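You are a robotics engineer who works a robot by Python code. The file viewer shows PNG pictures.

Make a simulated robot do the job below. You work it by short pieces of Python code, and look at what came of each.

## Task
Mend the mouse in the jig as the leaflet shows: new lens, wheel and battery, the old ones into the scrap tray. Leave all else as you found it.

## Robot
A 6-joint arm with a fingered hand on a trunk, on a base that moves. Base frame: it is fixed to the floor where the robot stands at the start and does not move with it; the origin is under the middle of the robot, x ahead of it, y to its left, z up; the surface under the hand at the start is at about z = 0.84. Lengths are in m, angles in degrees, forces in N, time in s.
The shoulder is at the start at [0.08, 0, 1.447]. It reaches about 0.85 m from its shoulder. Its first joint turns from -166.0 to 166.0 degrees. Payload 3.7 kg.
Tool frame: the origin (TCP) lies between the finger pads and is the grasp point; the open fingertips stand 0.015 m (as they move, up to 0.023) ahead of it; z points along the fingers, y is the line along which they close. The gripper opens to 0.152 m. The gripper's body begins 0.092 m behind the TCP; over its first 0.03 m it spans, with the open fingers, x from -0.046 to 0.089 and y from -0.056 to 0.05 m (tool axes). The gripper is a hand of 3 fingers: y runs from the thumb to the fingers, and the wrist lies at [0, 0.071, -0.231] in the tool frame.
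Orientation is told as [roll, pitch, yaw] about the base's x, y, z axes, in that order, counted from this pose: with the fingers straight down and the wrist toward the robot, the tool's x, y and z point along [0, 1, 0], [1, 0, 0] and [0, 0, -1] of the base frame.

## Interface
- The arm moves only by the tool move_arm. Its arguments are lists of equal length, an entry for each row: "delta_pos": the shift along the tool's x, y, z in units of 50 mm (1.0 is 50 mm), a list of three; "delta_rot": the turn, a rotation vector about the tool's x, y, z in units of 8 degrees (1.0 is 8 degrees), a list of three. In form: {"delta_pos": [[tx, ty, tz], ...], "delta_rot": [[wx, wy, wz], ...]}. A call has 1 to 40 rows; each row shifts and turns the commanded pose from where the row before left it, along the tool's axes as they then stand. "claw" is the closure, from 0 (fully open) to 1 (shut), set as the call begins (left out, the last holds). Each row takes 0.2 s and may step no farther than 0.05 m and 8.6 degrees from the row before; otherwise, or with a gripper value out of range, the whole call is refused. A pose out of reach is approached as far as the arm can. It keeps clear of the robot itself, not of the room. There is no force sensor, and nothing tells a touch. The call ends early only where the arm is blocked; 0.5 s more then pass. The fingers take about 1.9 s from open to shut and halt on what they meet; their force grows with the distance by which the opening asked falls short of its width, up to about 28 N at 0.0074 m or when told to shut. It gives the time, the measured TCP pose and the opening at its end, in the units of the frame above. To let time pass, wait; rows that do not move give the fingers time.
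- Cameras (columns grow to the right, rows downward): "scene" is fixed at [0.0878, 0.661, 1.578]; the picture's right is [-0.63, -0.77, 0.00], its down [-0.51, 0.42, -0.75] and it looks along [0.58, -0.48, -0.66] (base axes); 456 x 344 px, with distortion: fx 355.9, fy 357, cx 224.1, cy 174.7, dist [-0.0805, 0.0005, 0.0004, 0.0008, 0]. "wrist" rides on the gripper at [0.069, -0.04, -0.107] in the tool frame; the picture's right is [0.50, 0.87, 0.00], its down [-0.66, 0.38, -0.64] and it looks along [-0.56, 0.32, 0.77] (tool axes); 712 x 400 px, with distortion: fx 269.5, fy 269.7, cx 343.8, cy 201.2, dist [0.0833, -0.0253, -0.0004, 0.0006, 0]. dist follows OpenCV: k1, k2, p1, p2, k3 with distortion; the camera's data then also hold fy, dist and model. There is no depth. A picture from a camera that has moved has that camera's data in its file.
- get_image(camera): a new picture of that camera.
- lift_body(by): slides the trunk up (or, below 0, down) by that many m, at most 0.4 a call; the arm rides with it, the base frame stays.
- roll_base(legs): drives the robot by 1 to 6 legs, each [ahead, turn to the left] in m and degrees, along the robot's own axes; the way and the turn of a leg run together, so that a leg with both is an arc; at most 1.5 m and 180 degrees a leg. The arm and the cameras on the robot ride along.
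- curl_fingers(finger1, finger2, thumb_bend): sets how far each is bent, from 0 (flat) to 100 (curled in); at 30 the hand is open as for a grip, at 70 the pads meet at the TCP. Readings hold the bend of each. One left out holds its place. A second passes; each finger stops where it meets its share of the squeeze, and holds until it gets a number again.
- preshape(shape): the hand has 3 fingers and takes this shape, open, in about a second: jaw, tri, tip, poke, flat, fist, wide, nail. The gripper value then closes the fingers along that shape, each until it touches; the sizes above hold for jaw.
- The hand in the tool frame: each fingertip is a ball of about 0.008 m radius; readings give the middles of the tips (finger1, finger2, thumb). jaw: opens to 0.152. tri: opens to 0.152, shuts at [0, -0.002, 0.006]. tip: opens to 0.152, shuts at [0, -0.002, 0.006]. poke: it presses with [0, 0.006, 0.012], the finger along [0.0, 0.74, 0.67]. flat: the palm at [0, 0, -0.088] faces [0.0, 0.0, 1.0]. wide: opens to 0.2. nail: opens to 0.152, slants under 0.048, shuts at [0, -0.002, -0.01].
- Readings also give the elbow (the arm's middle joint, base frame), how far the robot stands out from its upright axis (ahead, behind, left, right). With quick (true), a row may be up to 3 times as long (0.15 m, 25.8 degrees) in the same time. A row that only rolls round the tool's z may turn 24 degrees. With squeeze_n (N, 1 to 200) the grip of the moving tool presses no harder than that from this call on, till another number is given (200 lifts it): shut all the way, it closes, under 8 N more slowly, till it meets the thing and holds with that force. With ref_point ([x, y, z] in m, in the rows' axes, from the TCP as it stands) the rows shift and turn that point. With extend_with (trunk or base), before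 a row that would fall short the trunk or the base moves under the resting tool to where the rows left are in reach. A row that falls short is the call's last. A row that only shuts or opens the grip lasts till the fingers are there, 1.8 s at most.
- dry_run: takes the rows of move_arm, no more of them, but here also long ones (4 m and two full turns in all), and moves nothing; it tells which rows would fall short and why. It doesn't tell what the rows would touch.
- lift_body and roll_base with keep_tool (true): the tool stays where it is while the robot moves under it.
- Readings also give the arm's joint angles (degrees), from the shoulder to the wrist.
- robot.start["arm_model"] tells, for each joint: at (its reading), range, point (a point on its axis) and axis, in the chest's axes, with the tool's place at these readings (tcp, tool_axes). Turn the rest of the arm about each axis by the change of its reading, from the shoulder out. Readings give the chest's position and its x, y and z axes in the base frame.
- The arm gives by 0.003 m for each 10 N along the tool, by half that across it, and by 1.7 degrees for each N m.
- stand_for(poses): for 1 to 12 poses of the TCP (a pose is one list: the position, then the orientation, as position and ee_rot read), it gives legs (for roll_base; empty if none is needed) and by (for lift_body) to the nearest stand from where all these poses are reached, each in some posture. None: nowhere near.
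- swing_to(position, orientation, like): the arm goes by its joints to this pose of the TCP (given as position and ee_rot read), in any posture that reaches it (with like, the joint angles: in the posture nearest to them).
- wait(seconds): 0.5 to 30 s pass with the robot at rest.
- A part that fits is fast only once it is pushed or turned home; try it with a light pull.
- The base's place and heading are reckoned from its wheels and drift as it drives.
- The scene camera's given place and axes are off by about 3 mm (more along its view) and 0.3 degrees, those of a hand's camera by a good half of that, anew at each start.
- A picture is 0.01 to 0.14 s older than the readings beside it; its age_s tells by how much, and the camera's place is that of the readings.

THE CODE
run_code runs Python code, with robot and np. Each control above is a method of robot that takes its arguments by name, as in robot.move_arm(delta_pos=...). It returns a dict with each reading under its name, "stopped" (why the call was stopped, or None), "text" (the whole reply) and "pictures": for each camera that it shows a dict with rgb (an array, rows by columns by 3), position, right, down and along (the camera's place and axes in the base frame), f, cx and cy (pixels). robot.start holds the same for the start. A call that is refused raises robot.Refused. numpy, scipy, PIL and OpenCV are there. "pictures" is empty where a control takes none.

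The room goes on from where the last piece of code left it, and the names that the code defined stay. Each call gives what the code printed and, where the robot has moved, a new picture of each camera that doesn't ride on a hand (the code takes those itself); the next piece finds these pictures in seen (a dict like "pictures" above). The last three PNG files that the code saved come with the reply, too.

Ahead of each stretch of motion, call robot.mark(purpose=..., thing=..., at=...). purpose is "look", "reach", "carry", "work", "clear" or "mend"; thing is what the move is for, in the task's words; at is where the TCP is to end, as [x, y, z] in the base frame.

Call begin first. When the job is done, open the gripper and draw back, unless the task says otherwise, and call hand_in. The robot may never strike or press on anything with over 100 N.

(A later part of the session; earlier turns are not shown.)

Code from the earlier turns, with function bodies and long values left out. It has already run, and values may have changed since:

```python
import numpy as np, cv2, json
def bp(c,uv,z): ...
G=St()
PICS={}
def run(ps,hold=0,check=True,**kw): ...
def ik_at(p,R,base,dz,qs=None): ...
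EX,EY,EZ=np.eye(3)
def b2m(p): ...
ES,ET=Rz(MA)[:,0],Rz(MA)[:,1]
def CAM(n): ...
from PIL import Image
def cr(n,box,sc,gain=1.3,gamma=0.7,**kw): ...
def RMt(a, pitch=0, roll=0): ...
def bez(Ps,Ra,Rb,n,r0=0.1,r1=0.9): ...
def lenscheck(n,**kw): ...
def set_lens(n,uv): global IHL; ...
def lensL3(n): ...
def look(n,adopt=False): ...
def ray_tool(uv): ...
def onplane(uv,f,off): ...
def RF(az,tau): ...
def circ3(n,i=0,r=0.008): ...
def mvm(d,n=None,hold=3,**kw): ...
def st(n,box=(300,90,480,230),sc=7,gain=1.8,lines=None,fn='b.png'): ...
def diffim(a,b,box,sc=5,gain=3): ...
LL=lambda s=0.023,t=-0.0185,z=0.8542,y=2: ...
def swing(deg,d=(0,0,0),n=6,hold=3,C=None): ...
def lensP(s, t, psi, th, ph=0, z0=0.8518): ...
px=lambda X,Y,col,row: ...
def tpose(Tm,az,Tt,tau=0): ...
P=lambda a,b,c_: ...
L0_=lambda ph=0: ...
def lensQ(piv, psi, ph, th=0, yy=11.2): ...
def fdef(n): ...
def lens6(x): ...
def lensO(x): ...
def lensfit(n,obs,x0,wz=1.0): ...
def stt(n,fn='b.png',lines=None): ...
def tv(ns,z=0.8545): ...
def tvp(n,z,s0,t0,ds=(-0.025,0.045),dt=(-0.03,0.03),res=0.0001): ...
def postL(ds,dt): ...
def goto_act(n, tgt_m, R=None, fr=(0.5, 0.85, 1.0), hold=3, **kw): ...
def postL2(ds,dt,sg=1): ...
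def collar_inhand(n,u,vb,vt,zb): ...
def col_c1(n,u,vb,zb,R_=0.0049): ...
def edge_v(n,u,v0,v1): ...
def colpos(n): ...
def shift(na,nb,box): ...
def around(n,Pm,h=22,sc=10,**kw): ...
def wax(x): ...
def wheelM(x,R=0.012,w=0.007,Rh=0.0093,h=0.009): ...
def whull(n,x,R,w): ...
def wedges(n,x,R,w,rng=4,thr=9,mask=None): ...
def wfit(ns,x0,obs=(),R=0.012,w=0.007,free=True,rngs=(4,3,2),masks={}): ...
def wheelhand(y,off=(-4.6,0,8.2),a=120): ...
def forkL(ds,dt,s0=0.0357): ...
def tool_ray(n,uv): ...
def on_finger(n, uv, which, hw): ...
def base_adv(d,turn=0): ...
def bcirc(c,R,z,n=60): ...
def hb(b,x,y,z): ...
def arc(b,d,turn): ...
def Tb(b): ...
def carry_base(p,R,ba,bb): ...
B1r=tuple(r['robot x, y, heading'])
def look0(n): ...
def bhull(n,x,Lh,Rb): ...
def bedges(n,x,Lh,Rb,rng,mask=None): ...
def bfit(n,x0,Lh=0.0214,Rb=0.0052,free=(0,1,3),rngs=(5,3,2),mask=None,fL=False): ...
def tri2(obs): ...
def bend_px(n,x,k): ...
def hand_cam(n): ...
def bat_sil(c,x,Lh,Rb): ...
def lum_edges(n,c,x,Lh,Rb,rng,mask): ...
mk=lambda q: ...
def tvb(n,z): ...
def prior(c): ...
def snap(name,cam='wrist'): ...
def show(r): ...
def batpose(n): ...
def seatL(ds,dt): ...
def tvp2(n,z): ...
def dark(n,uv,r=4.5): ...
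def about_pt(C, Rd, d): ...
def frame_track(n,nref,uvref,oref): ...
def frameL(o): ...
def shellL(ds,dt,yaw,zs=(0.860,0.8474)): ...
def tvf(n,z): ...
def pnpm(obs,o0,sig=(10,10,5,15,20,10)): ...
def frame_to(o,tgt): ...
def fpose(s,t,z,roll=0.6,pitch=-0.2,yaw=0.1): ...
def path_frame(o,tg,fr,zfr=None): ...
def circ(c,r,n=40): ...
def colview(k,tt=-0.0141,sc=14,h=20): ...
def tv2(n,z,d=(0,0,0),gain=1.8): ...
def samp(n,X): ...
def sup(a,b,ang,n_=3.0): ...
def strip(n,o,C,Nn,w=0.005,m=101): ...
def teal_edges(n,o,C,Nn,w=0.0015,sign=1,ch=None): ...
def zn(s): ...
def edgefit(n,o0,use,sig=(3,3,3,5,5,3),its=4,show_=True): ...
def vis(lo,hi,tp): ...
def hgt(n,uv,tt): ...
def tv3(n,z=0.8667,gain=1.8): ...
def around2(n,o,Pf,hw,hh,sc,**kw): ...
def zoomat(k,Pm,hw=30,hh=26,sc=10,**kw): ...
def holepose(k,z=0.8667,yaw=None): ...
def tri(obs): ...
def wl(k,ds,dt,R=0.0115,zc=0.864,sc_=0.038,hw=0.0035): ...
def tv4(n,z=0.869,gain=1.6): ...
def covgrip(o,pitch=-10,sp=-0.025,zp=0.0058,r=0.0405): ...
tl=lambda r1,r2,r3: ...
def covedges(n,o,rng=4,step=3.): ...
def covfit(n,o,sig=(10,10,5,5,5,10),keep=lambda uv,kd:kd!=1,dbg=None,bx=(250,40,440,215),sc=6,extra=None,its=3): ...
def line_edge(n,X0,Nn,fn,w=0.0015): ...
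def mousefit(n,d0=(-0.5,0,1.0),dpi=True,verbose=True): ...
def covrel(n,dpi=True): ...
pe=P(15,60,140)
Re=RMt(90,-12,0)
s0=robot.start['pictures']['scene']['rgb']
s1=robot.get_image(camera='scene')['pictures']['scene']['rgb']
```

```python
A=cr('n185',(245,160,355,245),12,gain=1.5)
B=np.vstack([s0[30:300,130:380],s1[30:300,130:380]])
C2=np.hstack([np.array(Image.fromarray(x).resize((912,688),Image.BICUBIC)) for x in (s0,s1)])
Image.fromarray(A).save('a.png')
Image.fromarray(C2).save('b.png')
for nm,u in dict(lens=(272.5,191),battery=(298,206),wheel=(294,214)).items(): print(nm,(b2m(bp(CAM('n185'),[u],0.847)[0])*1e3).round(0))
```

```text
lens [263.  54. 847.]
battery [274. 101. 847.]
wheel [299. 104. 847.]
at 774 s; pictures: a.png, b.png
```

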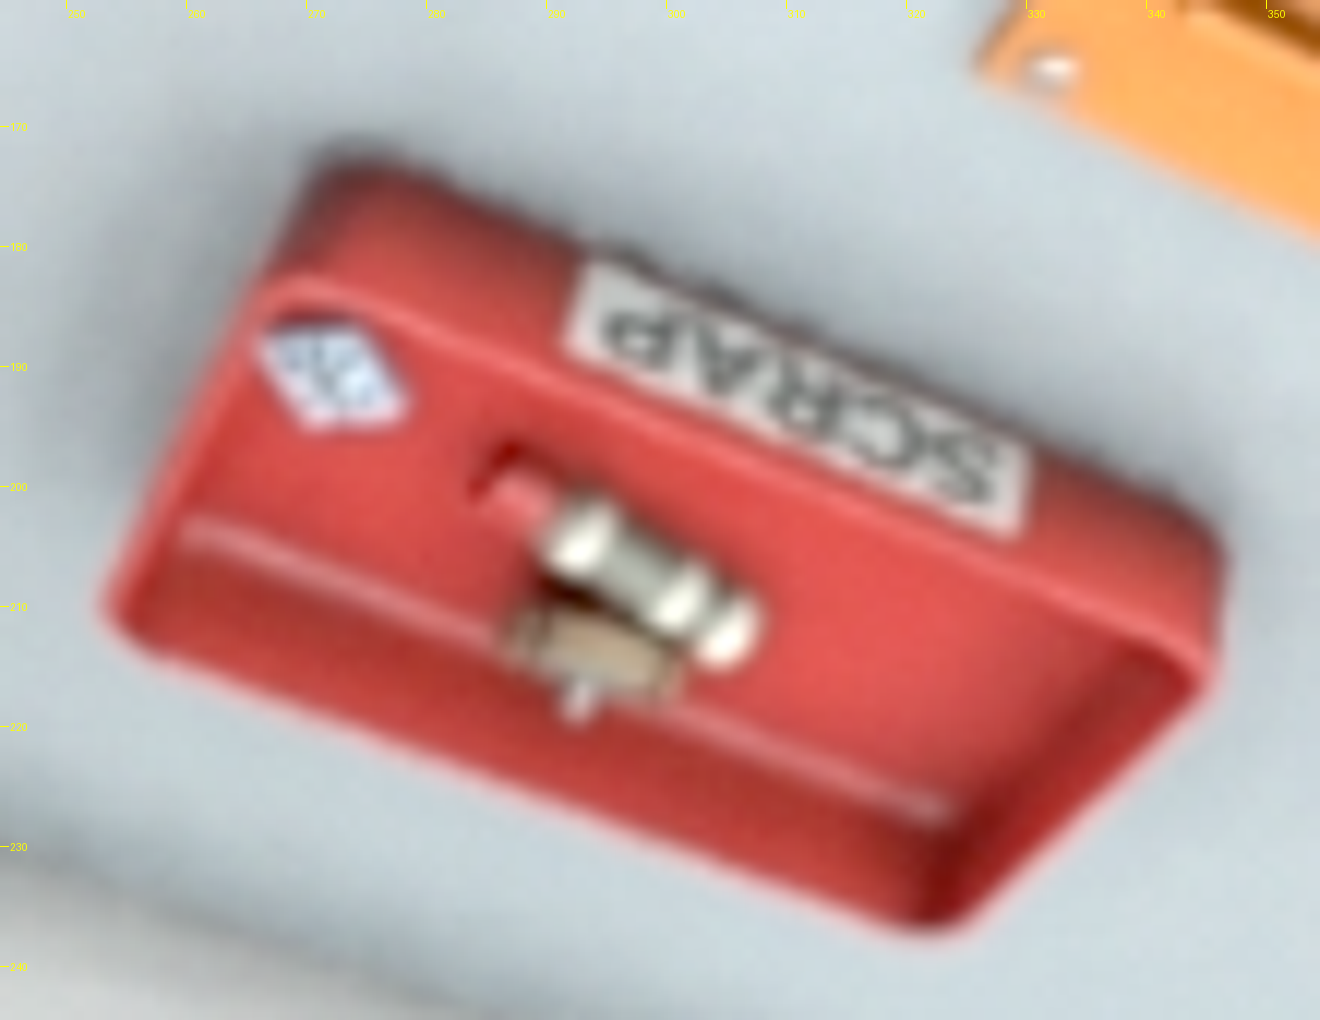

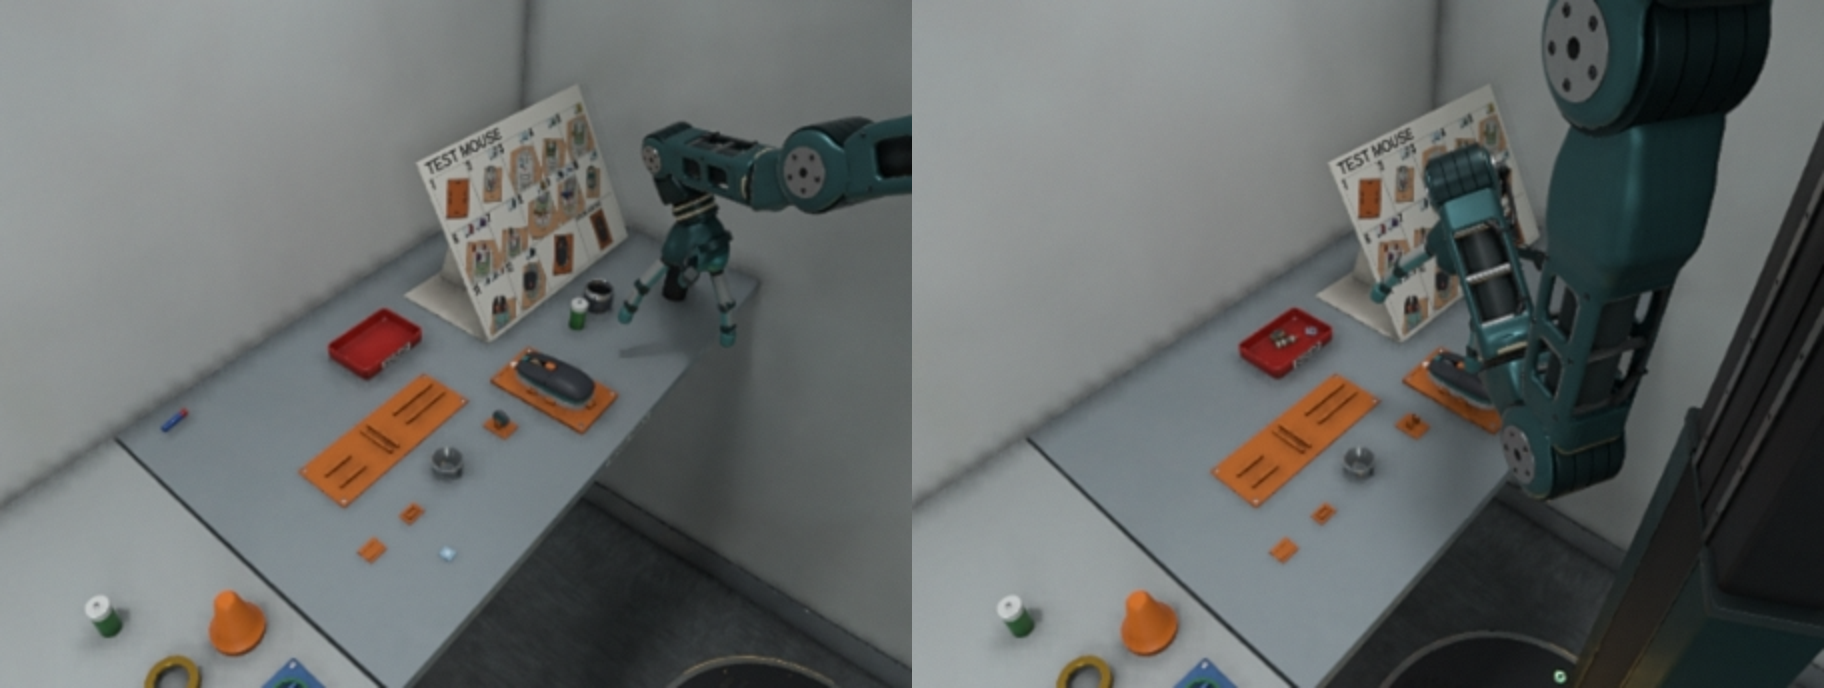

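Request:
hand_in()

```text
Handed in.
```

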